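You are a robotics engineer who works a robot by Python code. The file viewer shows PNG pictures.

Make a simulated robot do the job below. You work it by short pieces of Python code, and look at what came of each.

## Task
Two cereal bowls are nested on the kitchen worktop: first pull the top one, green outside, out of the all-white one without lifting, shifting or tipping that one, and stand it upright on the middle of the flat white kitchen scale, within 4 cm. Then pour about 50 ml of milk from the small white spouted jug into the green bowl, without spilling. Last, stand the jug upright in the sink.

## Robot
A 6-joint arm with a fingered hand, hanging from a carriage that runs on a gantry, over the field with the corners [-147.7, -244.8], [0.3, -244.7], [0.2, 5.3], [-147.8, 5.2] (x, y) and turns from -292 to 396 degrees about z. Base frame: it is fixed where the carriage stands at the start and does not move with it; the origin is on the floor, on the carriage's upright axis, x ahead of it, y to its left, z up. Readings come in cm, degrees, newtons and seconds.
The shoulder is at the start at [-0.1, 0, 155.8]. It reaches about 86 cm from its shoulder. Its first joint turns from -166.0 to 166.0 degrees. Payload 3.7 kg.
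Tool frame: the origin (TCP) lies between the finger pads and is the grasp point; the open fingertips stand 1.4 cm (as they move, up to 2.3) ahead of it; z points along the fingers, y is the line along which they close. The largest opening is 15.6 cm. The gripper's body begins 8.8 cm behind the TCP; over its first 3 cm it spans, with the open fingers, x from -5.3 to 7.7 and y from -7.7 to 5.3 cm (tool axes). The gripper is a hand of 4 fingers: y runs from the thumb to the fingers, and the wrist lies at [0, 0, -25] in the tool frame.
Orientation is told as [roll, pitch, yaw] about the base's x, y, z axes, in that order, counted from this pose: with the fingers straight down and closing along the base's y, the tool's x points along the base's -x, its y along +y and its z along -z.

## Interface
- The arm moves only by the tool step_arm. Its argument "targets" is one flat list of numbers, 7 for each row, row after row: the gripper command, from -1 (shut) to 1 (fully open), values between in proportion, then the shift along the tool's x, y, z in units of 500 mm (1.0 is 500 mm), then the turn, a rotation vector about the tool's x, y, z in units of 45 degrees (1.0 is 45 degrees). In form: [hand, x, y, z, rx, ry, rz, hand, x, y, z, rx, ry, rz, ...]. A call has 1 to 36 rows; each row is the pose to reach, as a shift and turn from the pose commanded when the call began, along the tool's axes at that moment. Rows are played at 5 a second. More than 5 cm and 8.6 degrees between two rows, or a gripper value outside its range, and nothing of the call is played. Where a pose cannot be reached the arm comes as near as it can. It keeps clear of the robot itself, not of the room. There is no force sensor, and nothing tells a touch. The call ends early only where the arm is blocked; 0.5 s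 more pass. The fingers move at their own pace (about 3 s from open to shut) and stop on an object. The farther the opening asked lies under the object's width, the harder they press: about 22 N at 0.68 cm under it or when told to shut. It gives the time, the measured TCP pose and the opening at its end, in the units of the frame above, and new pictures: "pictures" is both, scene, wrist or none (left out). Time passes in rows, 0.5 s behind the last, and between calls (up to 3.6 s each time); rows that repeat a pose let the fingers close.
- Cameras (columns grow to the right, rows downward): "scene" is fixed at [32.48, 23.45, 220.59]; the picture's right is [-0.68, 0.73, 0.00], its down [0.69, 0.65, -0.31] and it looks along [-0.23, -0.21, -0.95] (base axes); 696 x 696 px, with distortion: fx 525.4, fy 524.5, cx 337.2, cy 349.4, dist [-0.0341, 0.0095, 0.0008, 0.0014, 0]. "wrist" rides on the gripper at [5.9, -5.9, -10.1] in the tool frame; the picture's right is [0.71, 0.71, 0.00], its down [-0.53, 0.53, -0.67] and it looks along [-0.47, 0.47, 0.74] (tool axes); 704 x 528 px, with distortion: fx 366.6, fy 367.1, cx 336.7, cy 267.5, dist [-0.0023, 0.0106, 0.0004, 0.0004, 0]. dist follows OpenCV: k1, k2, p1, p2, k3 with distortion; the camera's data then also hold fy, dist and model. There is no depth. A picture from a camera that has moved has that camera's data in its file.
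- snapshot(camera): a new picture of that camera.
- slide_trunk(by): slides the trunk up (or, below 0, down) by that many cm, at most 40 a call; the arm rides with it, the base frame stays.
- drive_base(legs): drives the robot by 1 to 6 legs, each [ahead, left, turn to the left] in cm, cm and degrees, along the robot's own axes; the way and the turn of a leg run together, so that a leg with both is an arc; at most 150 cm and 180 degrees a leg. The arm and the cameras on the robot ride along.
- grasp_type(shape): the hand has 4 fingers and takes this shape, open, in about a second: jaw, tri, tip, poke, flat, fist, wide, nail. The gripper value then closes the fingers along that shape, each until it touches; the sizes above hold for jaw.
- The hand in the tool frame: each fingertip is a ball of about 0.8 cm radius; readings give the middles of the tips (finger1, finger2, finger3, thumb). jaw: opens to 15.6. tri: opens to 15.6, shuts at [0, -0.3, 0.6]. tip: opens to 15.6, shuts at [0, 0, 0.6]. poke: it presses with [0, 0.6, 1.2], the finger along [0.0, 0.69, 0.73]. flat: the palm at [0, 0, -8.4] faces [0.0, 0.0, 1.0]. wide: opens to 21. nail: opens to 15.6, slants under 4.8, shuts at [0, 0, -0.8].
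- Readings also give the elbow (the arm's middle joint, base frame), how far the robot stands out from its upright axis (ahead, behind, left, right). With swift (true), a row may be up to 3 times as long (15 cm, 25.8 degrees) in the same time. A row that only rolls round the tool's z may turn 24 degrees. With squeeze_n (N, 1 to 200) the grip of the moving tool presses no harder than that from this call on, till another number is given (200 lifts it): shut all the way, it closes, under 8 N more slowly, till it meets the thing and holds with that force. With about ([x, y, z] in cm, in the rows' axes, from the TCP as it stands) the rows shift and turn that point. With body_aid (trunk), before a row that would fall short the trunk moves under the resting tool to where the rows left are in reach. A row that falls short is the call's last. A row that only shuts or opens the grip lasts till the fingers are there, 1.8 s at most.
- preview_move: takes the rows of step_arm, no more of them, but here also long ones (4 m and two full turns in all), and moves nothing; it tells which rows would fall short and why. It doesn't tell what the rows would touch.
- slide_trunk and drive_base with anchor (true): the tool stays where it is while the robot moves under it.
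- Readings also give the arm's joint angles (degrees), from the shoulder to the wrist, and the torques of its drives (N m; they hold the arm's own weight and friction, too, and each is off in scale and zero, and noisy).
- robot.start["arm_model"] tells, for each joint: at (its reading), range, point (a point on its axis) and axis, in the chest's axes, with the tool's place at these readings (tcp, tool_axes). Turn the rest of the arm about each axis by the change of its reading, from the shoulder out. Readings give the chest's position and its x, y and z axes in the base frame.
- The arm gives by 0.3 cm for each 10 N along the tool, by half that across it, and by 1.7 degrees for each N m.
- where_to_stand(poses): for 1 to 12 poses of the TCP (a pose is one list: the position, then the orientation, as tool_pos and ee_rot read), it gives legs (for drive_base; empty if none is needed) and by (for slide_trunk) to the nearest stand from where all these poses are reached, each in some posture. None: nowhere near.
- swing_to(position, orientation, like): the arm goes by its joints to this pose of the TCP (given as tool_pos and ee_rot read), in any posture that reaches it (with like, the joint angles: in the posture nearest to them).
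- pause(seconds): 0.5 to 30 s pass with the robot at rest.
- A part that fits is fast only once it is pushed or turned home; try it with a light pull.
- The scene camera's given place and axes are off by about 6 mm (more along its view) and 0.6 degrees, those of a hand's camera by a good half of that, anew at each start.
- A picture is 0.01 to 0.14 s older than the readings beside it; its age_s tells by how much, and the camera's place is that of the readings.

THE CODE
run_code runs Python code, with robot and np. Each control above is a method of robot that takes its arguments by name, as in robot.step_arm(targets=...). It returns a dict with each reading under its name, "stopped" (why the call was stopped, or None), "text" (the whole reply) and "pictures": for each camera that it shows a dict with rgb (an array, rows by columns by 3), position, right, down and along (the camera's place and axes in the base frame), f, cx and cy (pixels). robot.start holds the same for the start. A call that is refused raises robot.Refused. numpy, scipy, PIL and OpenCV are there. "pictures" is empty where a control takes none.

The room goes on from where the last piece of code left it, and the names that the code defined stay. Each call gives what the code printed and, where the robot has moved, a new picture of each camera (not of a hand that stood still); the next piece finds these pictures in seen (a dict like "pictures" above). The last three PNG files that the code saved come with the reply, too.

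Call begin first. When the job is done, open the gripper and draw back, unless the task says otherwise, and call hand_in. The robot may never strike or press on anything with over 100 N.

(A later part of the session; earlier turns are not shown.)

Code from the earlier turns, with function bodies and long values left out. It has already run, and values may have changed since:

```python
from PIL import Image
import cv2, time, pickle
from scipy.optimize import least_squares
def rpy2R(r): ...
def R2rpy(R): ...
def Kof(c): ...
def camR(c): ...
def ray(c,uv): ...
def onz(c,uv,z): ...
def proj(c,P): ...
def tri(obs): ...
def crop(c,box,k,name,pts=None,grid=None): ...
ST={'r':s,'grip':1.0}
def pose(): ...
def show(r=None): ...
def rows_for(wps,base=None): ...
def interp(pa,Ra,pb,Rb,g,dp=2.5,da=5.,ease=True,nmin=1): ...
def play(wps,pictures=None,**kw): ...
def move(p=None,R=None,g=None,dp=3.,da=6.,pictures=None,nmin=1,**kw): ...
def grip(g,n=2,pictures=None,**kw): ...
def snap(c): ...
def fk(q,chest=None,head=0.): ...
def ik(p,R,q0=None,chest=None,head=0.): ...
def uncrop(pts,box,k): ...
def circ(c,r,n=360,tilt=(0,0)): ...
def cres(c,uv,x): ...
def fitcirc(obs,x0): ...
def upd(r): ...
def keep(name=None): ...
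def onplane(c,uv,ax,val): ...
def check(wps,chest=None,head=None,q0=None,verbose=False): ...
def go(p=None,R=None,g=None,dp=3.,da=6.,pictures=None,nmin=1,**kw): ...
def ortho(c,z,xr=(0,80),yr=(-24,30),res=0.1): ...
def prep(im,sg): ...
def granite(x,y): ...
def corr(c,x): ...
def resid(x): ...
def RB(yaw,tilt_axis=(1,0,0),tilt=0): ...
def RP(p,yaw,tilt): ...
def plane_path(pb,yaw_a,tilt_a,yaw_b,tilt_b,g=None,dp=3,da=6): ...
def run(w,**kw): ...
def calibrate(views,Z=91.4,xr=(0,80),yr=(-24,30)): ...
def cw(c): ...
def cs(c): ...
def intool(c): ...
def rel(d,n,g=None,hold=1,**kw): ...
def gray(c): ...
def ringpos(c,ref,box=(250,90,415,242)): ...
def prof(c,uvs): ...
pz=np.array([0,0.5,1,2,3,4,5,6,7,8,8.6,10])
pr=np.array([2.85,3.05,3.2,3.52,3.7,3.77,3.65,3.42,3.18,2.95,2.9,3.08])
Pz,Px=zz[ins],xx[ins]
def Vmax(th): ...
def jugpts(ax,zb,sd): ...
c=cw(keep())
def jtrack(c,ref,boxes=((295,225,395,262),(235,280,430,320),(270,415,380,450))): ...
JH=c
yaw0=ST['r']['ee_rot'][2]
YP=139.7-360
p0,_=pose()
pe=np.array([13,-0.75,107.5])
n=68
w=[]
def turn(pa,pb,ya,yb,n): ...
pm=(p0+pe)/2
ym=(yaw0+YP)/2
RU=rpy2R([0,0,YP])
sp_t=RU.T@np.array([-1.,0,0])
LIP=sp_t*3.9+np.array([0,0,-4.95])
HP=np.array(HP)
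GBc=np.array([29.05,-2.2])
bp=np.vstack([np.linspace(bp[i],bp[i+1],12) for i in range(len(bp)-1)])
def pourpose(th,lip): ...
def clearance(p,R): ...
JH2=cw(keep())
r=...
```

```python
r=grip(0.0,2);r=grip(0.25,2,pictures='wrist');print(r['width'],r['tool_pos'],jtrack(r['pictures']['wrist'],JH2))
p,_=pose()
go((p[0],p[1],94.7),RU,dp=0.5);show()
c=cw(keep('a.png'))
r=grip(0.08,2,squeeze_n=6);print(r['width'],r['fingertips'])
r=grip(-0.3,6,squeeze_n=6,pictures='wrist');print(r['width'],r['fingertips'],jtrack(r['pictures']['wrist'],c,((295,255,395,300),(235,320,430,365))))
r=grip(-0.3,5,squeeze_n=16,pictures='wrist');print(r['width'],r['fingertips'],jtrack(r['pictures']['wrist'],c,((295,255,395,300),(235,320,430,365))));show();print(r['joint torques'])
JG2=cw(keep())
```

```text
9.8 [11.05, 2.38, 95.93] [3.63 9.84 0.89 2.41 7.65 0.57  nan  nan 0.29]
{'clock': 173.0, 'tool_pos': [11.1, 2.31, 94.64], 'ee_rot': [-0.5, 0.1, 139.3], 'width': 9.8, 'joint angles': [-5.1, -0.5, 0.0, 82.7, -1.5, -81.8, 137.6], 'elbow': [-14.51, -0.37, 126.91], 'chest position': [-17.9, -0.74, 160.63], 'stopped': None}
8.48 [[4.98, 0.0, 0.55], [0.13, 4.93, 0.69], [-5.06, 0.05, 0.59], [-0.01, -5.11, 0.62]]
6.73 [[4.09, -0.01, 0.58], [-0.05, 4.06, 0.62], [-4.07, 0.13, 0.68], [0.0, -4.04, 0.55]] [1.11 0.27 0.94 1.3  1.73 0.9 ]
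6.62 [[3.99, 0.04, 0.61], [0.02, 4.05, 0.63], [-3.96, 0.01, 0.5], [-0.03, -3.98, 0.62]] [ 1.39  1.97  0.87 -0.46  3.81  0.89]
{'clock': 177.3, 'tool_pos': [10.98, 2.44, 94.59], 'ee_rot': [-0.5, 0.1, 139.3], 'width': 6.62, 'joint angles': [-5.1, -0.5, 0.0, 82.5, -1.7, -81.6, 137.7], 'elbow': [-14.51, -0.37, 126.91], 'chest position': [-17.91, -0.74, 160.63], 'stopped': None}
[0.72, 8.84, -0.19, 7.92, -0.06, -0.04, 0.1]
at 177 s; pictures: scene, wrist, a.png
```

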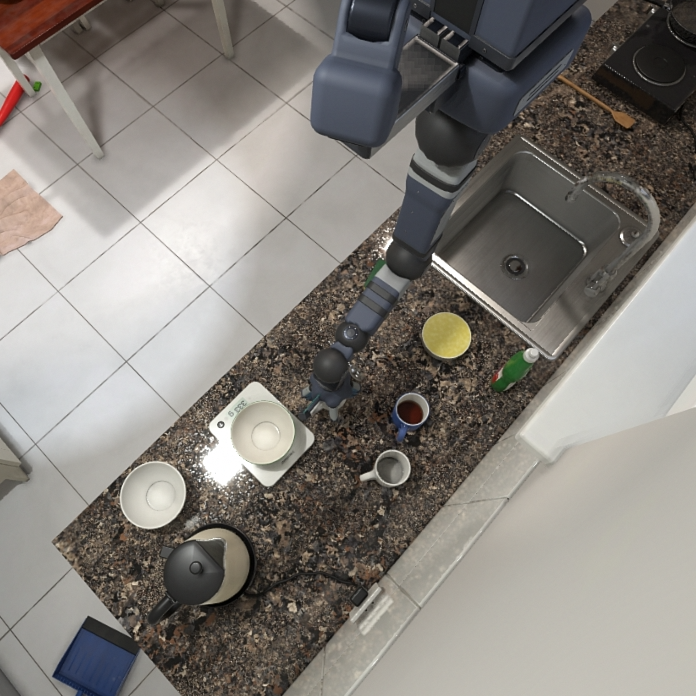

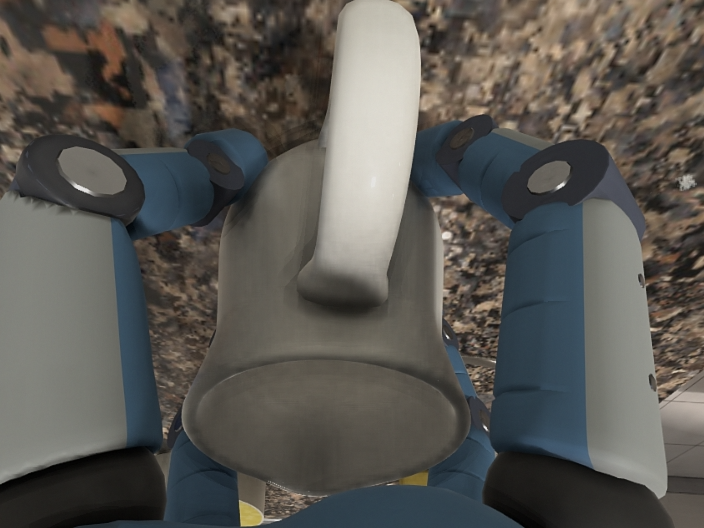

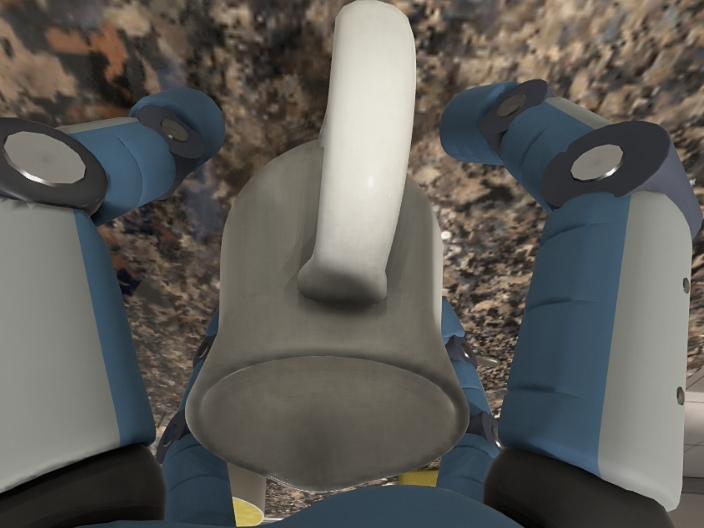

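```python
BX=((295,255,395,315),(235,335,430,385))
r=rel((0,0,1.5),8,pictures='wrist');print(r['tool_pos'],r['width'],jtrack(r['pictures']['wrist'],JG2,BX),r['joint torques'])
r=upd(robot.pause(seconds=3));print(jtrack(snap('wrist'),JG2,BX),r['width'])
r=go((11,2.3,100),RU,dp=0.8,pictures='wrist');print(r['tool_pos'],r['width'],jtrack(r['pictures']['wrist'],JG2,BX))
r=go((13,-0.8,106.5),RU,dp=1.0,pictures='wrist');print(r['tool_pos'],r['width'],jtrack(r['pictures']['wrist'],JG2,BX));print(r['fingertips'])
JH3=cw(keep());crop(JH3,(160,220,500,528),3,'a.png',grid=20)
```

```text
[10.96, 2.38, 96.04] 6.62 [-0.88 -0.41  0.97  0.22 -0.22  0.94] [0.33, 9.7, -0.27, 8.27, -0.17, 0.1, 0.09]
[-0.89 -0.41  0.97  0.22 -0.22  0.94] 6.62
[11.06, 2.3, 100.21] 6.62 [-0.98 -0.41  0.96 -0.14 -0.04  0.88]
[12.94, -0.72, 106.34] 6.59 [-1.37 -1.02  0.95 -0.45 -0.25  0.76]
[[4.03, -0.15, 0.53], [0.0, 3.92, 0.59], [-3.96, 0.01, 0.5], [-0.03, -3.98, 0.62]]
at 187 s; pictures: scene, wrist, a.png
```

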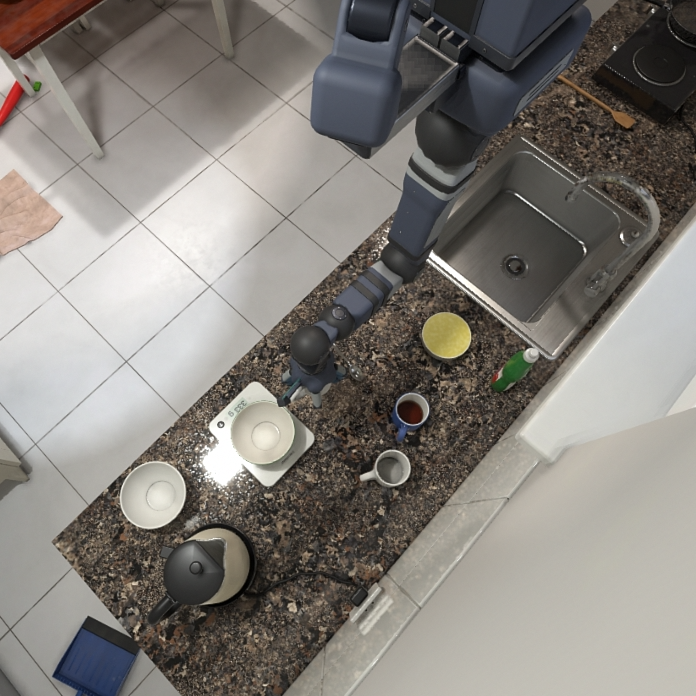

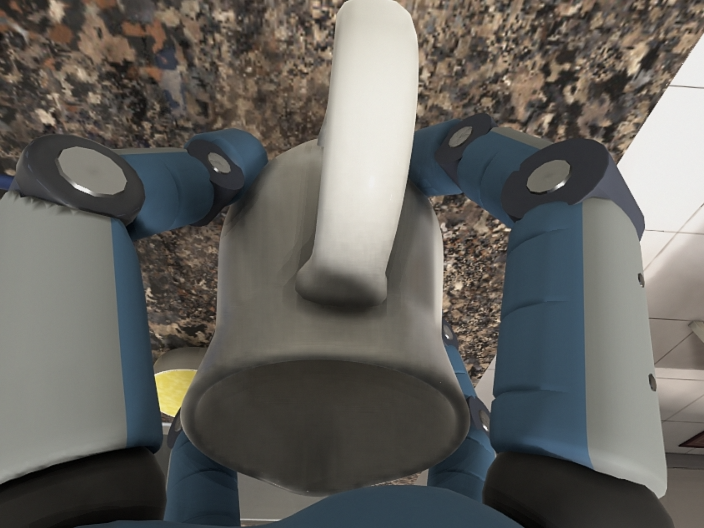

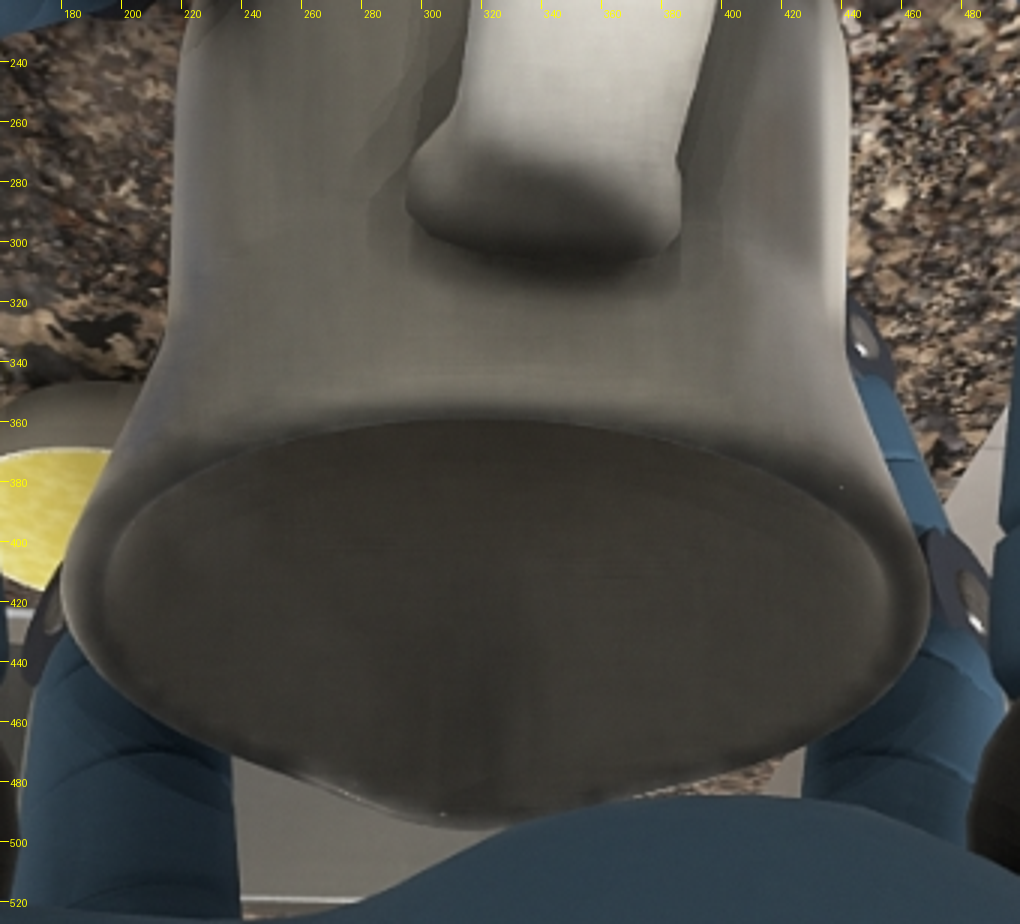

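```python
ct=intool(JH3)
uv=uncrop([(80,590),(110,500),(240,432),(480,408),(700,440),(850,510),(910,610),(860,690),(130,680)],(160,220),3)
o=least_squares(lambda x:cres(ct,uv,np.r_[x,2.95]),[0,0,-6.4]);print('rim in tool',o.x,np.std(o.fun))
spt=onz(ct,uncrop([(478,824)],(160,220),3),o.x[2]+0.1);print('spout',spt,np.degrees(np.arctan2(spt[1]-o.x[1],spt[0]-o.x[0])),np.degrees(np.arctan2(sp_t[1],sp_t[0])))
LIP=sp_t*3.9+np.array([0,0,-6.35])
HP[HP[:,3]==0,2]-=np.where(HP[HP[:,3]==0,2]>-6,1.37,0)
LX,LY=28.3,-0.9
tab=[]
for th in (0,20,40,50,55,58,62,66,70,75,80,85):
    for lz in np.arange(112,100,-.1):
        d,k=clearance(*pourpose(th,[LX,LY,lz]))
        if d<1.3: break
    tab.append((th,lz));print(th,round(lz,1),k,end=' | ')
TH=np.array([0,20,40,50,55,58,62,66,70,75,80,85.]);LZ=np.array([112.5,110.5,108.2,106.7,105.8,105.3,104.7,104.1,103.6,103.3,103.2,103.2])
LZ=np.maximum(LZ,np.array(tab)[:,1]);print(LZ)
def pp(th): return pourpose(th,[LX,LY,np.interp(th,TH,LZ)])
def tiltrows(a,b,n,ease=True):
    ts=[(i+1)/n for i in range(n)]
    if ease: ts=[t*t*(3-2*t) for t in ts]
    return [(*pp(a+(b-a)*t),ST['grip']) for t in ts]
def tiltnow():
    p,R=pose();return np.degrees(np.arctan2(R[0,2],-R[2,2])),p+R@LIP
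def disp(S,k=40):
    S=cs(S);xs=np.arange(25.6,32.7,1/k);ys=np.arange(-10.9,-14.1,-1/k);X,Y=np.meshgrid(xs,ys)
    uv=proj(S,np.c_[X.ravel(),Y.ravel(),np.full(X.size,93.0)]).reshape(*X.shape,2).astype(np.float32)
    return cv2.remap(S['rgb'],uv[...,0],uv[...,1],cv2.INTER_LANCZOS4)
D333=disp(seen['scene'])
p,R=pp(0);go(p,R,dp=1.3);show()
r=run(tiltrows(0,25,16),pictures='wrist');print(tiltnow(),jtrack(r['pictures']['wrist'],JH3,BX),r['width'])
r=run(tiltrows(25,45,16),pictures='both');print(tiltnow(),jtrack(r['pictures']['wrist'],JH3,BX),r['width']);show()
S=r['pictures']['scene'];crop(S,(205,355,345,495),8,'a.png')
Image.fromarray(np.vstack([D333,disp(S)])).save('b.png')
```

```text
rim in tool [-0.03 -0.27 -6.5 ] 1.7832460168497093
spout [-3.24  2.59 -6.4 ] 138.4064507697116 139.70000000000002
0 110.5 [ 1.43 -2.47  3.5   0.  ] | 20 109.2 [-2.47 -1.43  3.5   0.  ] | 40 107.7 [-2.47  1.42  3.5   0.  ] | 50 106.5 [-2.18  1.83  3.5   0.  ] | 55 105.7 [-2.26  1.9   3.25  0.  ] | 58 105.2 [-2.34  1.96  3.    0.  ] | 62 104.8 [-5.6  0.  -0.9  1.1] | 66 104.5 [-5.6  0.  -0.9  1.1] | 70 104.2 [-5.6  0.  -0.9  1.1] | 75 103.8 [-5.6  0.  -0.9  1.1] | 80 103.4 [-5.6  0.  -0.9  1.1] | 85 103.1 [-6.5   0.   -4.2   1.35] | [112.5 110.5 108.2 106.7 105.8 105.3 104.8 104.5 104.2 103.8 103.4 103.2]
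{'clock': 191.6, 'tool_pos': [32.31, -1.02, 106.37], 'ee_rot': [0.0, 0.0, 139.8], 'width': 6.67, 'joint angles': [0.8, 39.1, 0.0, 47.1, -0.6, -86.2, 130.3], 'elbow': [5.9, -0.71, 136.36], 'chest position': [-17.91, -0.74, 160.63], 'stopped': None}
(np.float64(24.943386697400715), array([ 28.21,  -0.83, 109.69])) [ 19.79   4.79   0.39 -12.05   4.89   0.73] 6.66
(np.float64(45.110721188273146), array([ 28.37,  -0.88, 107.48])) [ 3.13  4.79  0.41 -1.52  9.7   0.55] 6.62
{'clock': 198.8, 'tool_pos': [35.62, -0.88, 105.76], 'ee_rot': [-33.1, 32.6, 129.7], 'width': 6.62, 'joint angles': [0.9, 10.3, 0.0, 77.7, -0.6, -43.0, 130.4], 'elbow': [-8.56, -0.62, 128.19], 'chest position': [-17.92, -0.75, 160.63], 'stopped': None}
at 199 s; pictures: scene, wrist, a.png, b.png
```

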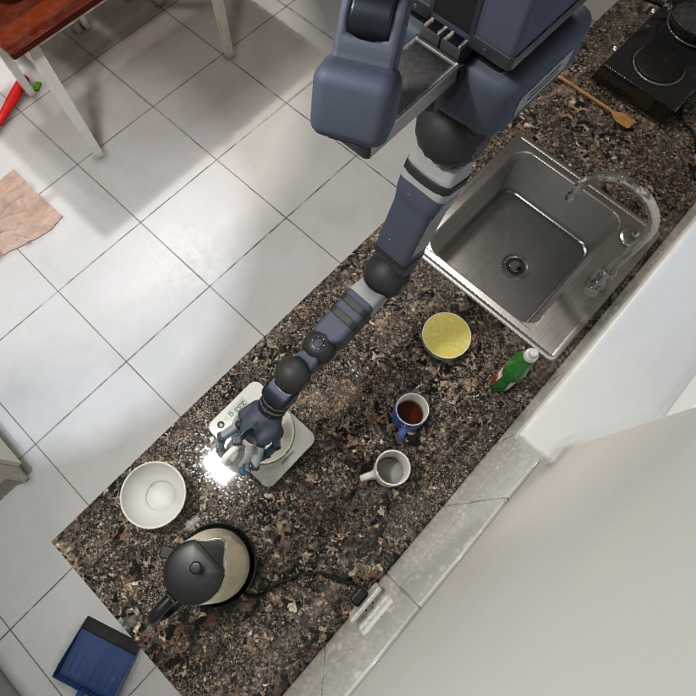

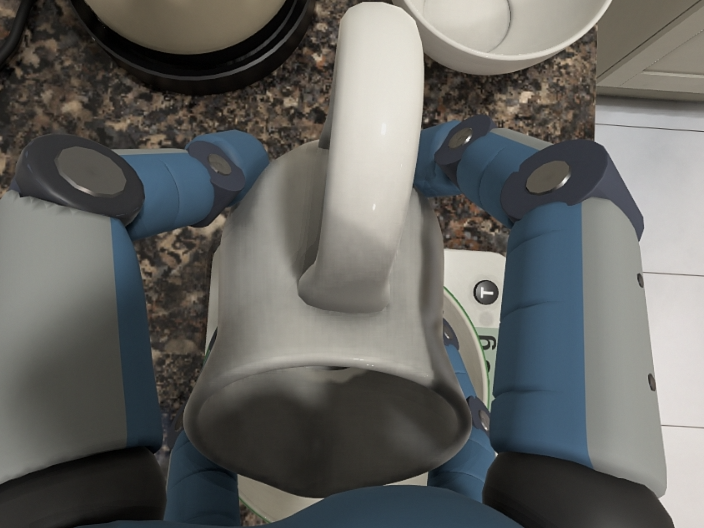

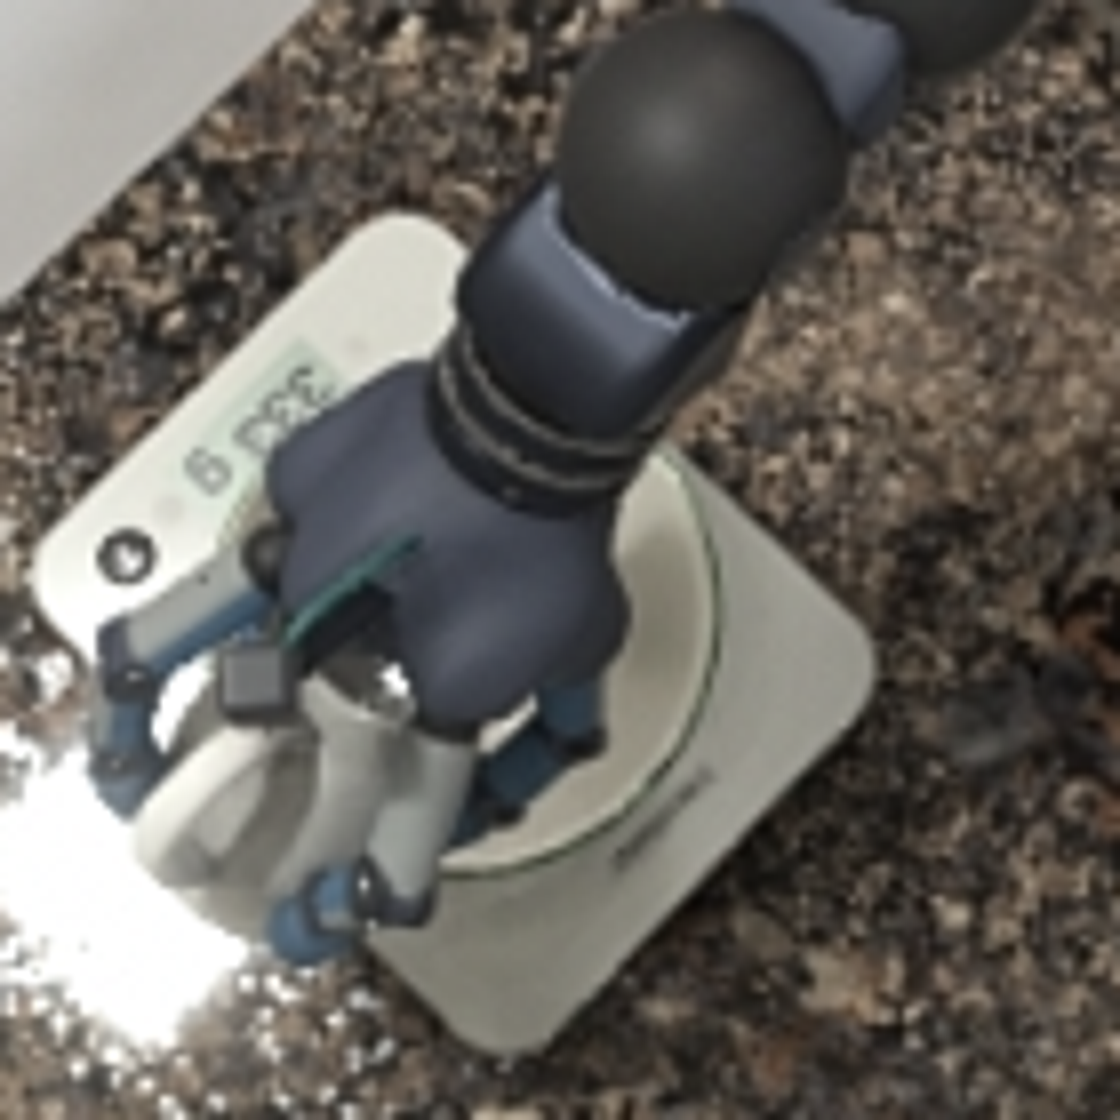

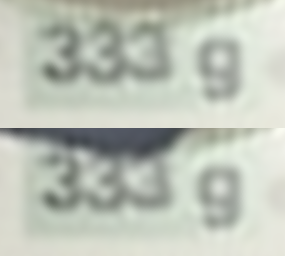

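```python
def milkV(c,uv,th):
    c=dict(cw(c));c['tool']=pose();ct=intool(c);d=ray(ct,uv)[0]
    for t in np.arange(9,20,.02):
        P=ct['position']+t*d;h=3.5-P[2];x=(P[:2]-np.array([-0.03,-0.2]))@sp_t[:2]
        if x>np.interp(h,pz,pr)-0.3+0.85*np.clip((h-7.8)/2.2,0,1): break
    t=np.radians(th);return round(h,2),round(x,2),((Pz*np.cos(t)-Px*np.sin(t))<h*np.cos(t)-x*np.sin(t)).sum()*1e-3
print(milkV(r['pictures']['wrist'],(340,369),45))
ims=[]
for a,b in ((45,50),(50,54)):
    r=run(tiltrows(a,b,8)+tiltrows(b,b,3),pictures='both');print(tiltnow(),r['width'])
    ims.append(r['pictures'])
Image.fromarray(np.vstack([cv2.resize(i['wrist']['rgb'][330:528,170:490],None,fx=3,fy=3,interpolation=cv2.INTER_CUBIC) for i in ims])).save('a.png')
Image.fromarray(np.vstack([D333]+[disp(i['scene']) for i in ims])).save('b.png')
```

```text
(np.float64(6.52), np.float64(3.0), np.float64(96.947))
(np.float64(50.08339107682991), array([ 28.22,  -0.85, 106.69])) 6.6
(np.float64(54.06584829214742), array([ 28.3 ,  -0.93, 106.09])) 6.61
at 205 s; pictures: scene, wrist, a.png, b.png
```

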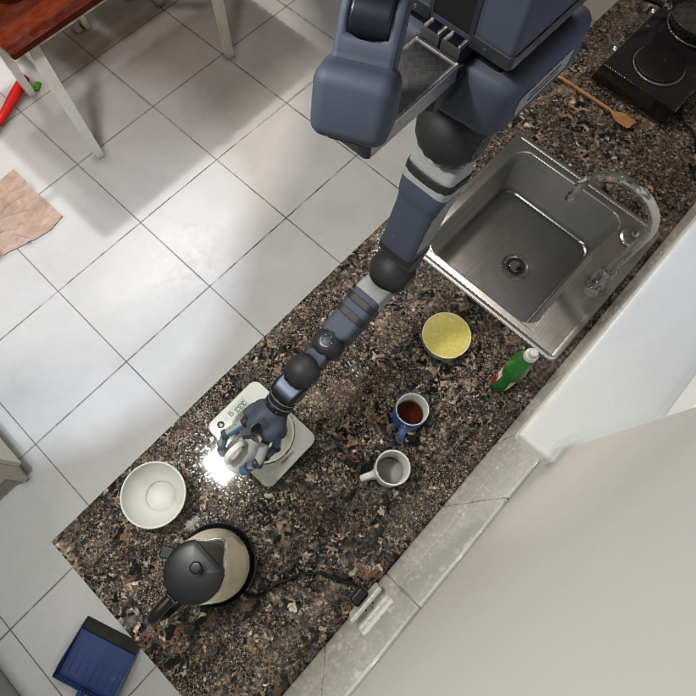

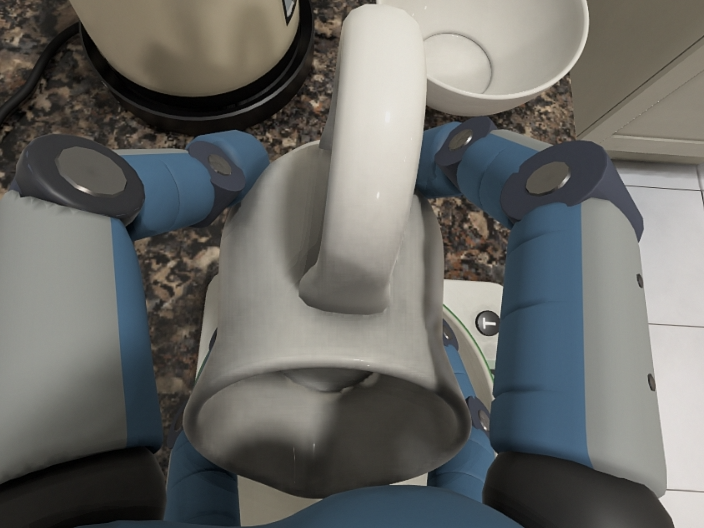

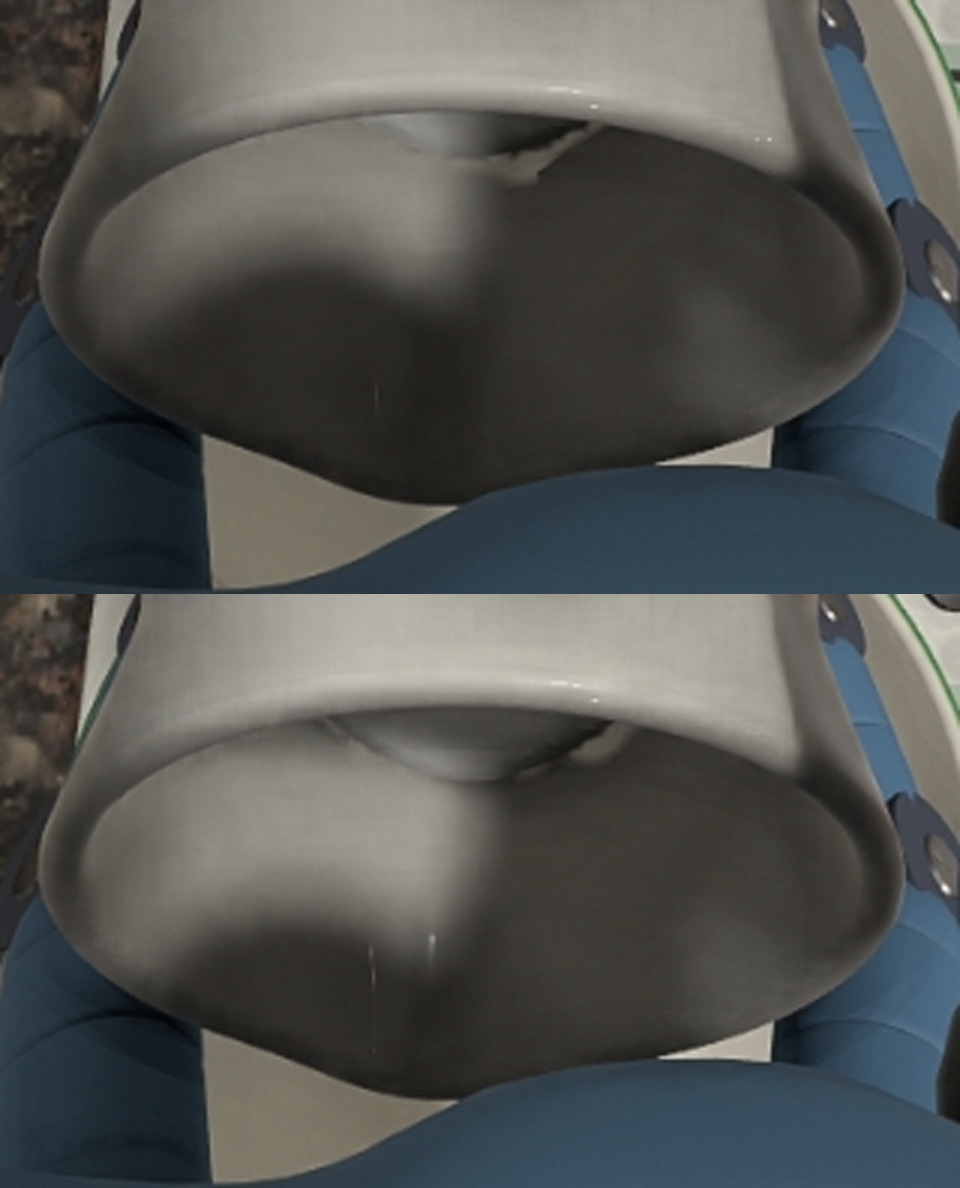

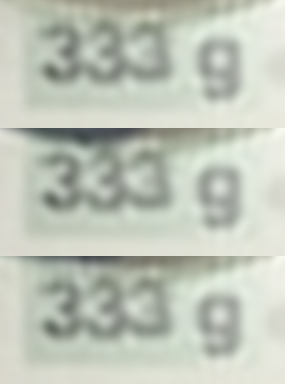

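```python
print(milkV(r['pictures']['wrist'],(330,392),54.07))
print([(t,round(Vmax(t))) for t in range(58,82,2)])
def step_tilt(a,b,n,hold,ease=True):
    r=run(tiltrows(a,b,n,ease)+tiltrows(b,b,hold) if hold else tiltrows(a,b,n,ease),pictures='both');print(r['clock'],tiltnow(),r['width']);return r['pictures']
def sheet(ims):
    rows=[]
    for i in ims:
        w=cv2.resize(i['wrist']['rgb'][330:528,150:510],None,fx=2,fy=2,interpolation=cv2.INTER_CUBIC)
        d=disp(i['scene'],60).astype(float);d=np.clip((d-90)*1.7,0,255).astype(np.uint8)
        pad=np.zeros((w.shape[0],d.shape[1],3),np.uint8);pad[:d.shape[0]]=d
        sc=cv2.resize(i['scene']['rgb'][405:473,230:298],None,fx=3,fy=3,interpolation=cv2.INTER_CUBIC);pad[-204:,:204]=sc
        rows.append(np.hstack([w,pad]))
    Image.fromarray(np.vstack(rows)).save('a.png')
ims=[step_tilt(54,57,6,3),step_tilt(57,59,5,4)]
sheet(ims)
```

```text
(np.float64(7.41), np.float64(2.8), np.float64(99.928))
[(58, 117), (60, 105), (62, 94), (64, 85), (66, 76), (68, 68), (70, 61), (72, 53), (74, 47), (76, 41), (78, 35), (80, 30)]
206.7 (np.float64(56.78148742327733), array([ 28.26,  -0.87, 105.46])) 6.61
208.9 (np.float64(58.788386414730844), array([ 28.34,  -1.01, 105.2 ])) 6.61
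at 209 s; pictures: scene, wrist, a.png
```

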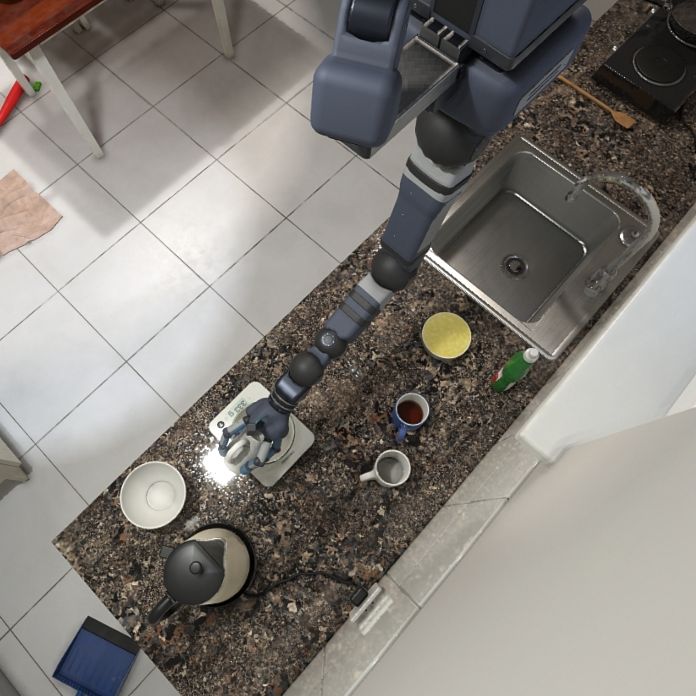

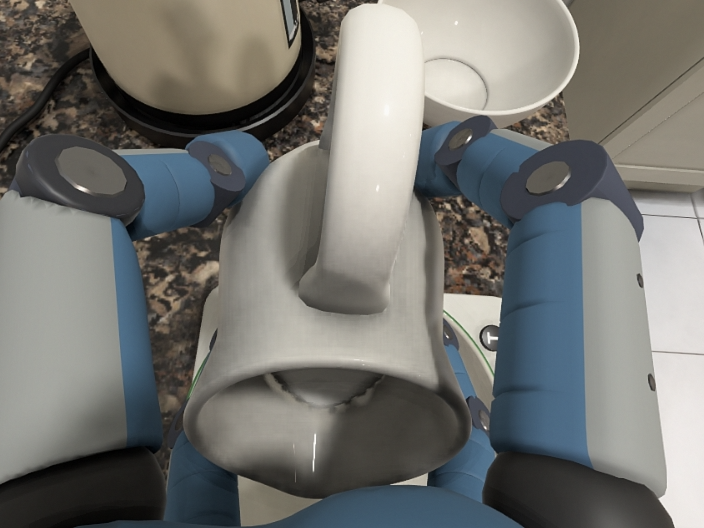

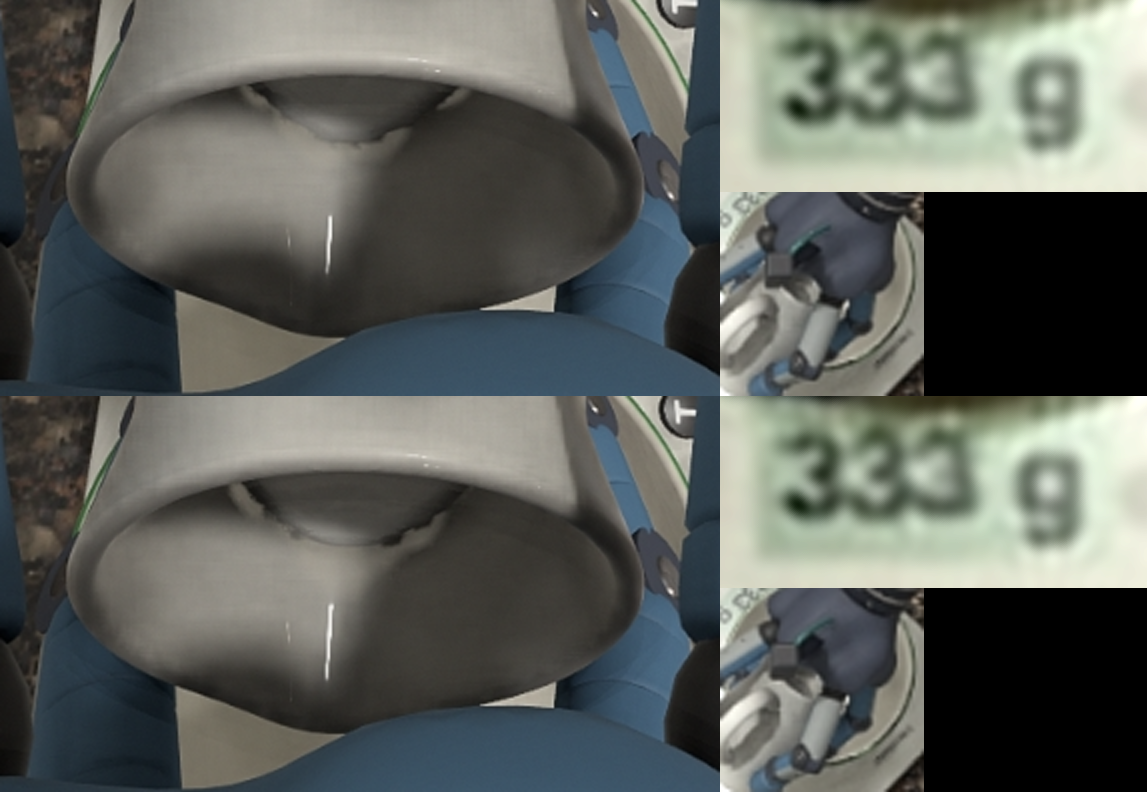

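```python
print(milkV(ims[-1]['wrist'],(330,405),58.8))
ims=[step_tilt(59,61,5,4),step_tilt(61,63,5,5)]
sheet(ims)
```

```text
(np.float64(8.04), np.float64(2.74), np.float64(100.235))
211.3 (np.float64(61.59536917642937), array([ 28.49,  -0.85, 104.82])) 6.61
213.6 (np.float64(62.42009260444218), array([ 28.18,  -0.96, 104.6 ])) 6.61
at 214 s; pictures: scene, wrist, a.png
```

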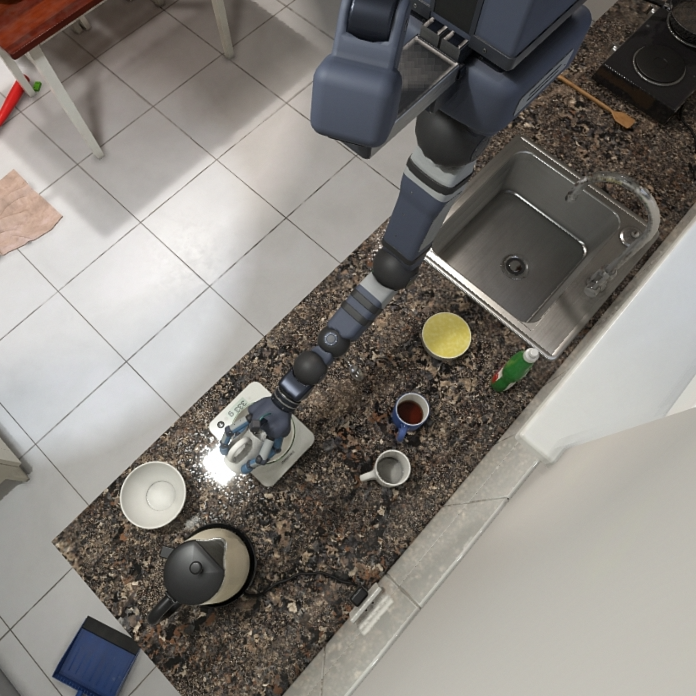

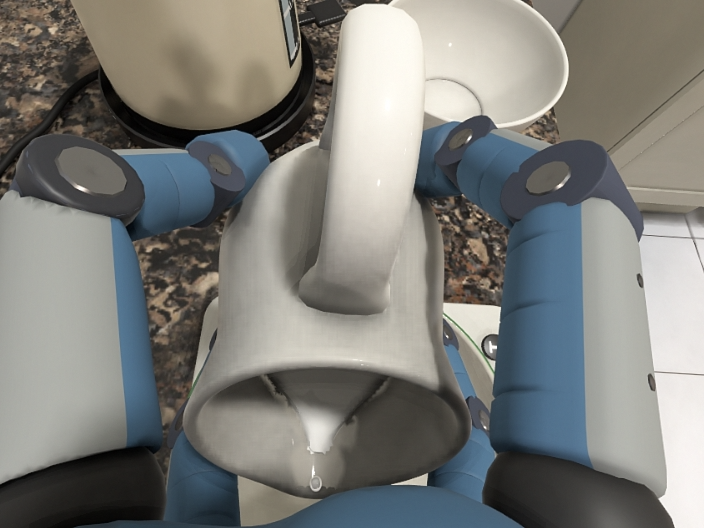

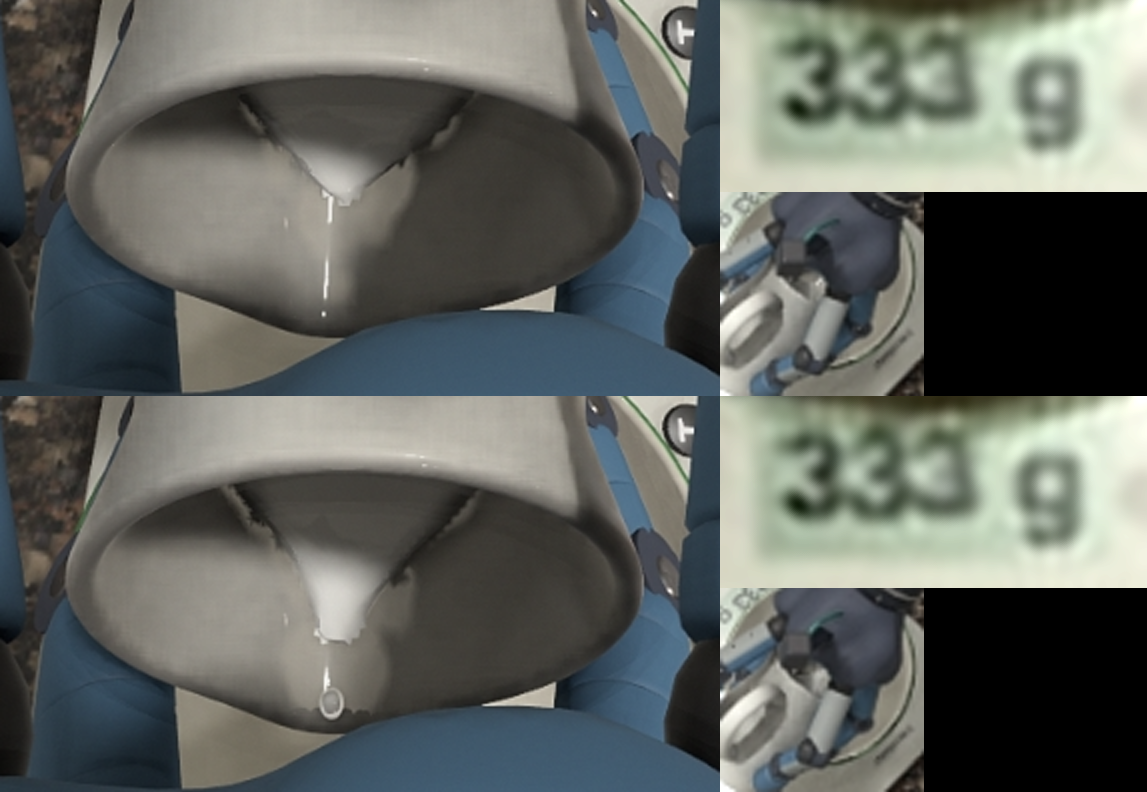

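```python
ims=[step_tilt(62.6,68,7,0,ease=False)]
for k in range(2):
    upd(robot.pause(seconds=1.0));ims.append({'wrist':snap('wrist'),'scene':snap('scene')});print(ST['r']['clock'],tiltnow())
sheet(ims)
```

```text
215.5 (np.float64(68.01806464172279), array([ 28.39,  -0.75, 104.46])) 6.47
216.6 (np.float64(68.05827650218484), array([ 28.38,  -0.77, 104.47]))
218.0 (np.float64(68.05827650218484), array([ 28.38,  -0.77, 104.47]))
at 218 s; pictures: scene, wrist, a.png
```

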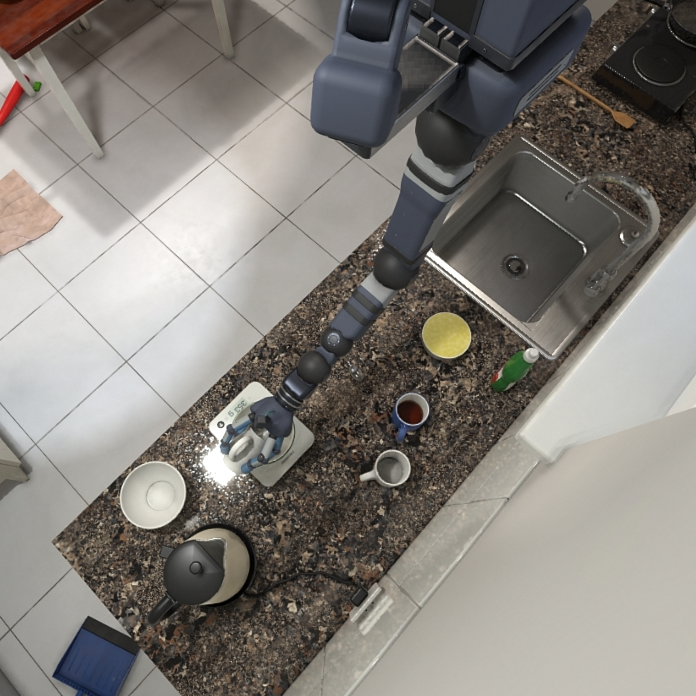

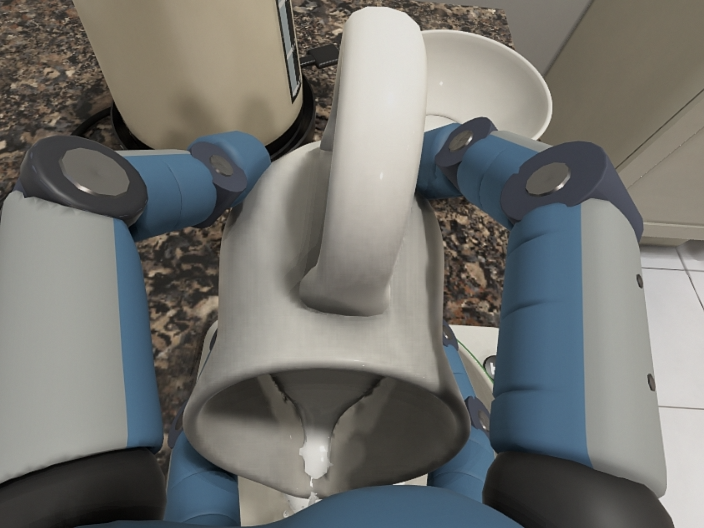

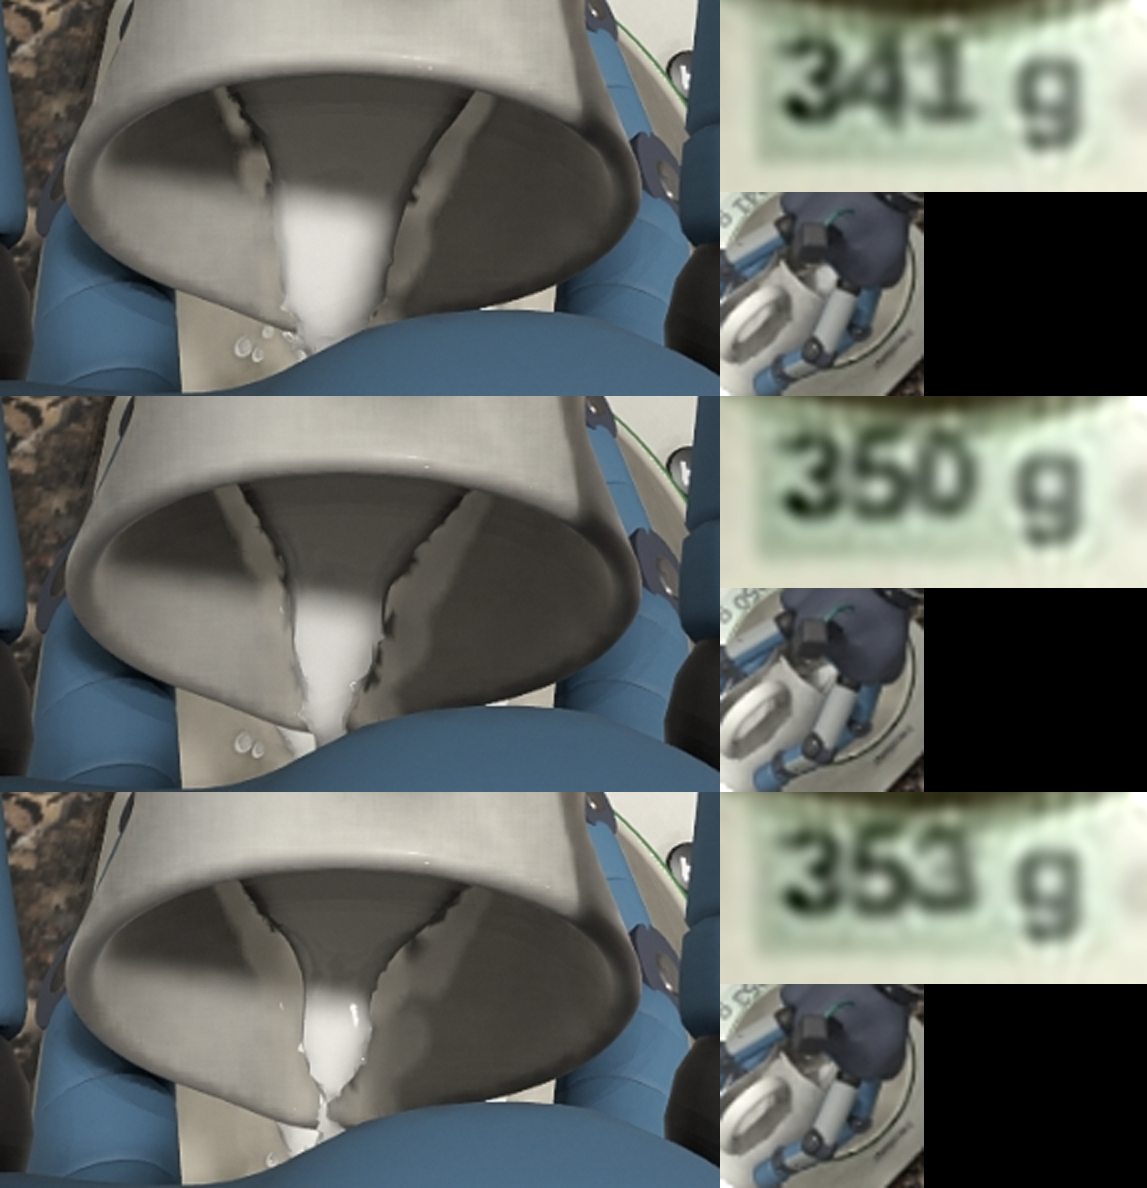

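```python
ims=[step_tilt(68,74,7,0,ease=False)]
for k in range(2):
    upd(robot.pause(seconds=1.2));ims.append({'wrist':snap('wrist'),'scene':snap('scene')});print(ST['r']['clock'],tiltnow())
sheet(ims)
```

```text
222.6 (np.float64(74.11728163855962), array([ 28.2 ,  -1.06, 104.  ])) 6.48
223.9 (np.float64(74.05279840298655), array([ 28.3 ,  -1.01, 103.99]))
225.5 (np.float64(74.08366872069031), array([ 28.3 ,  -1.01, 104.  ]))
at 226 s; pictures: scene, wrist, a.png
```

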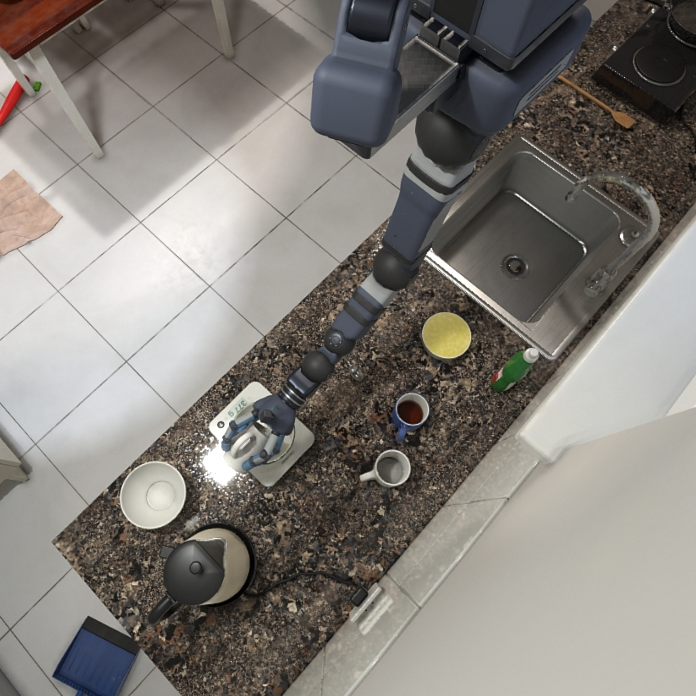

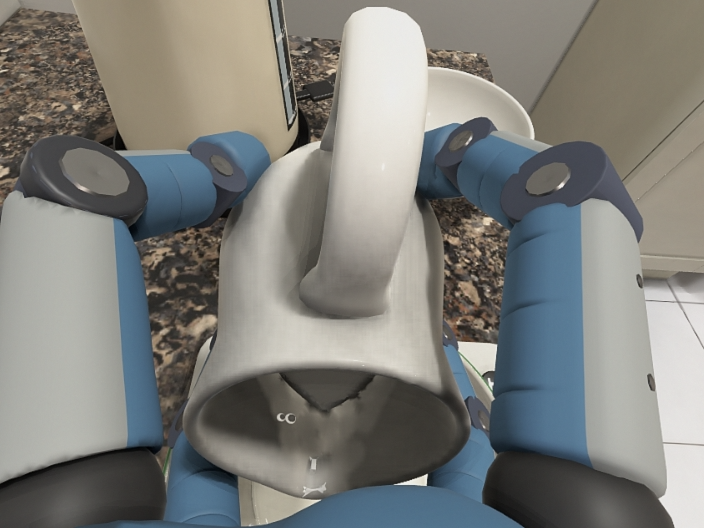

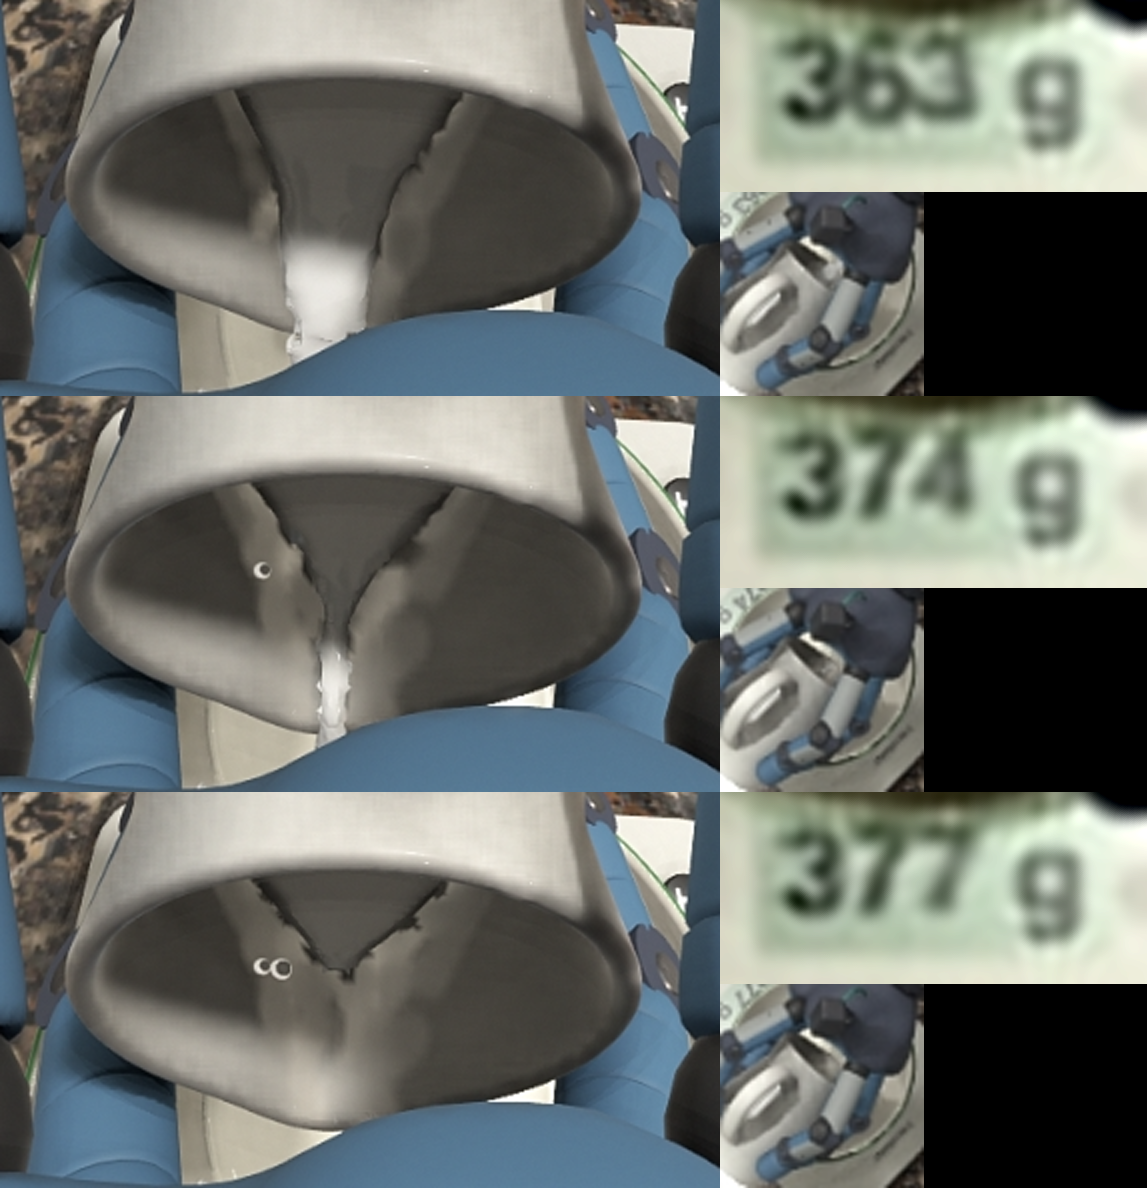

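```python
ims=[step_tilt(74.1,76.4,3,0,ease=False)]
for k in range(2):
    upd(robot.pause(seconds=1.3));ims.append({'wrist':snap('wrist'),'scene':snap('scene')});print(ST['r']['clock'],tiltnow())
sheet(ims)
```

```text
230.6 (np.float64(76.58845086949118), array([ 28.26,  -0.75, 103.65])) 6.48
232.0 (np.float64(76.58841292529728), array([ 28.33,  -0.82, 103.66]))
233.7 (np.float64(76.65326593423647), array([ 28.33,  -0.82, 103.65]))
at 234 s; pictures: scene, wrist, a.png
```

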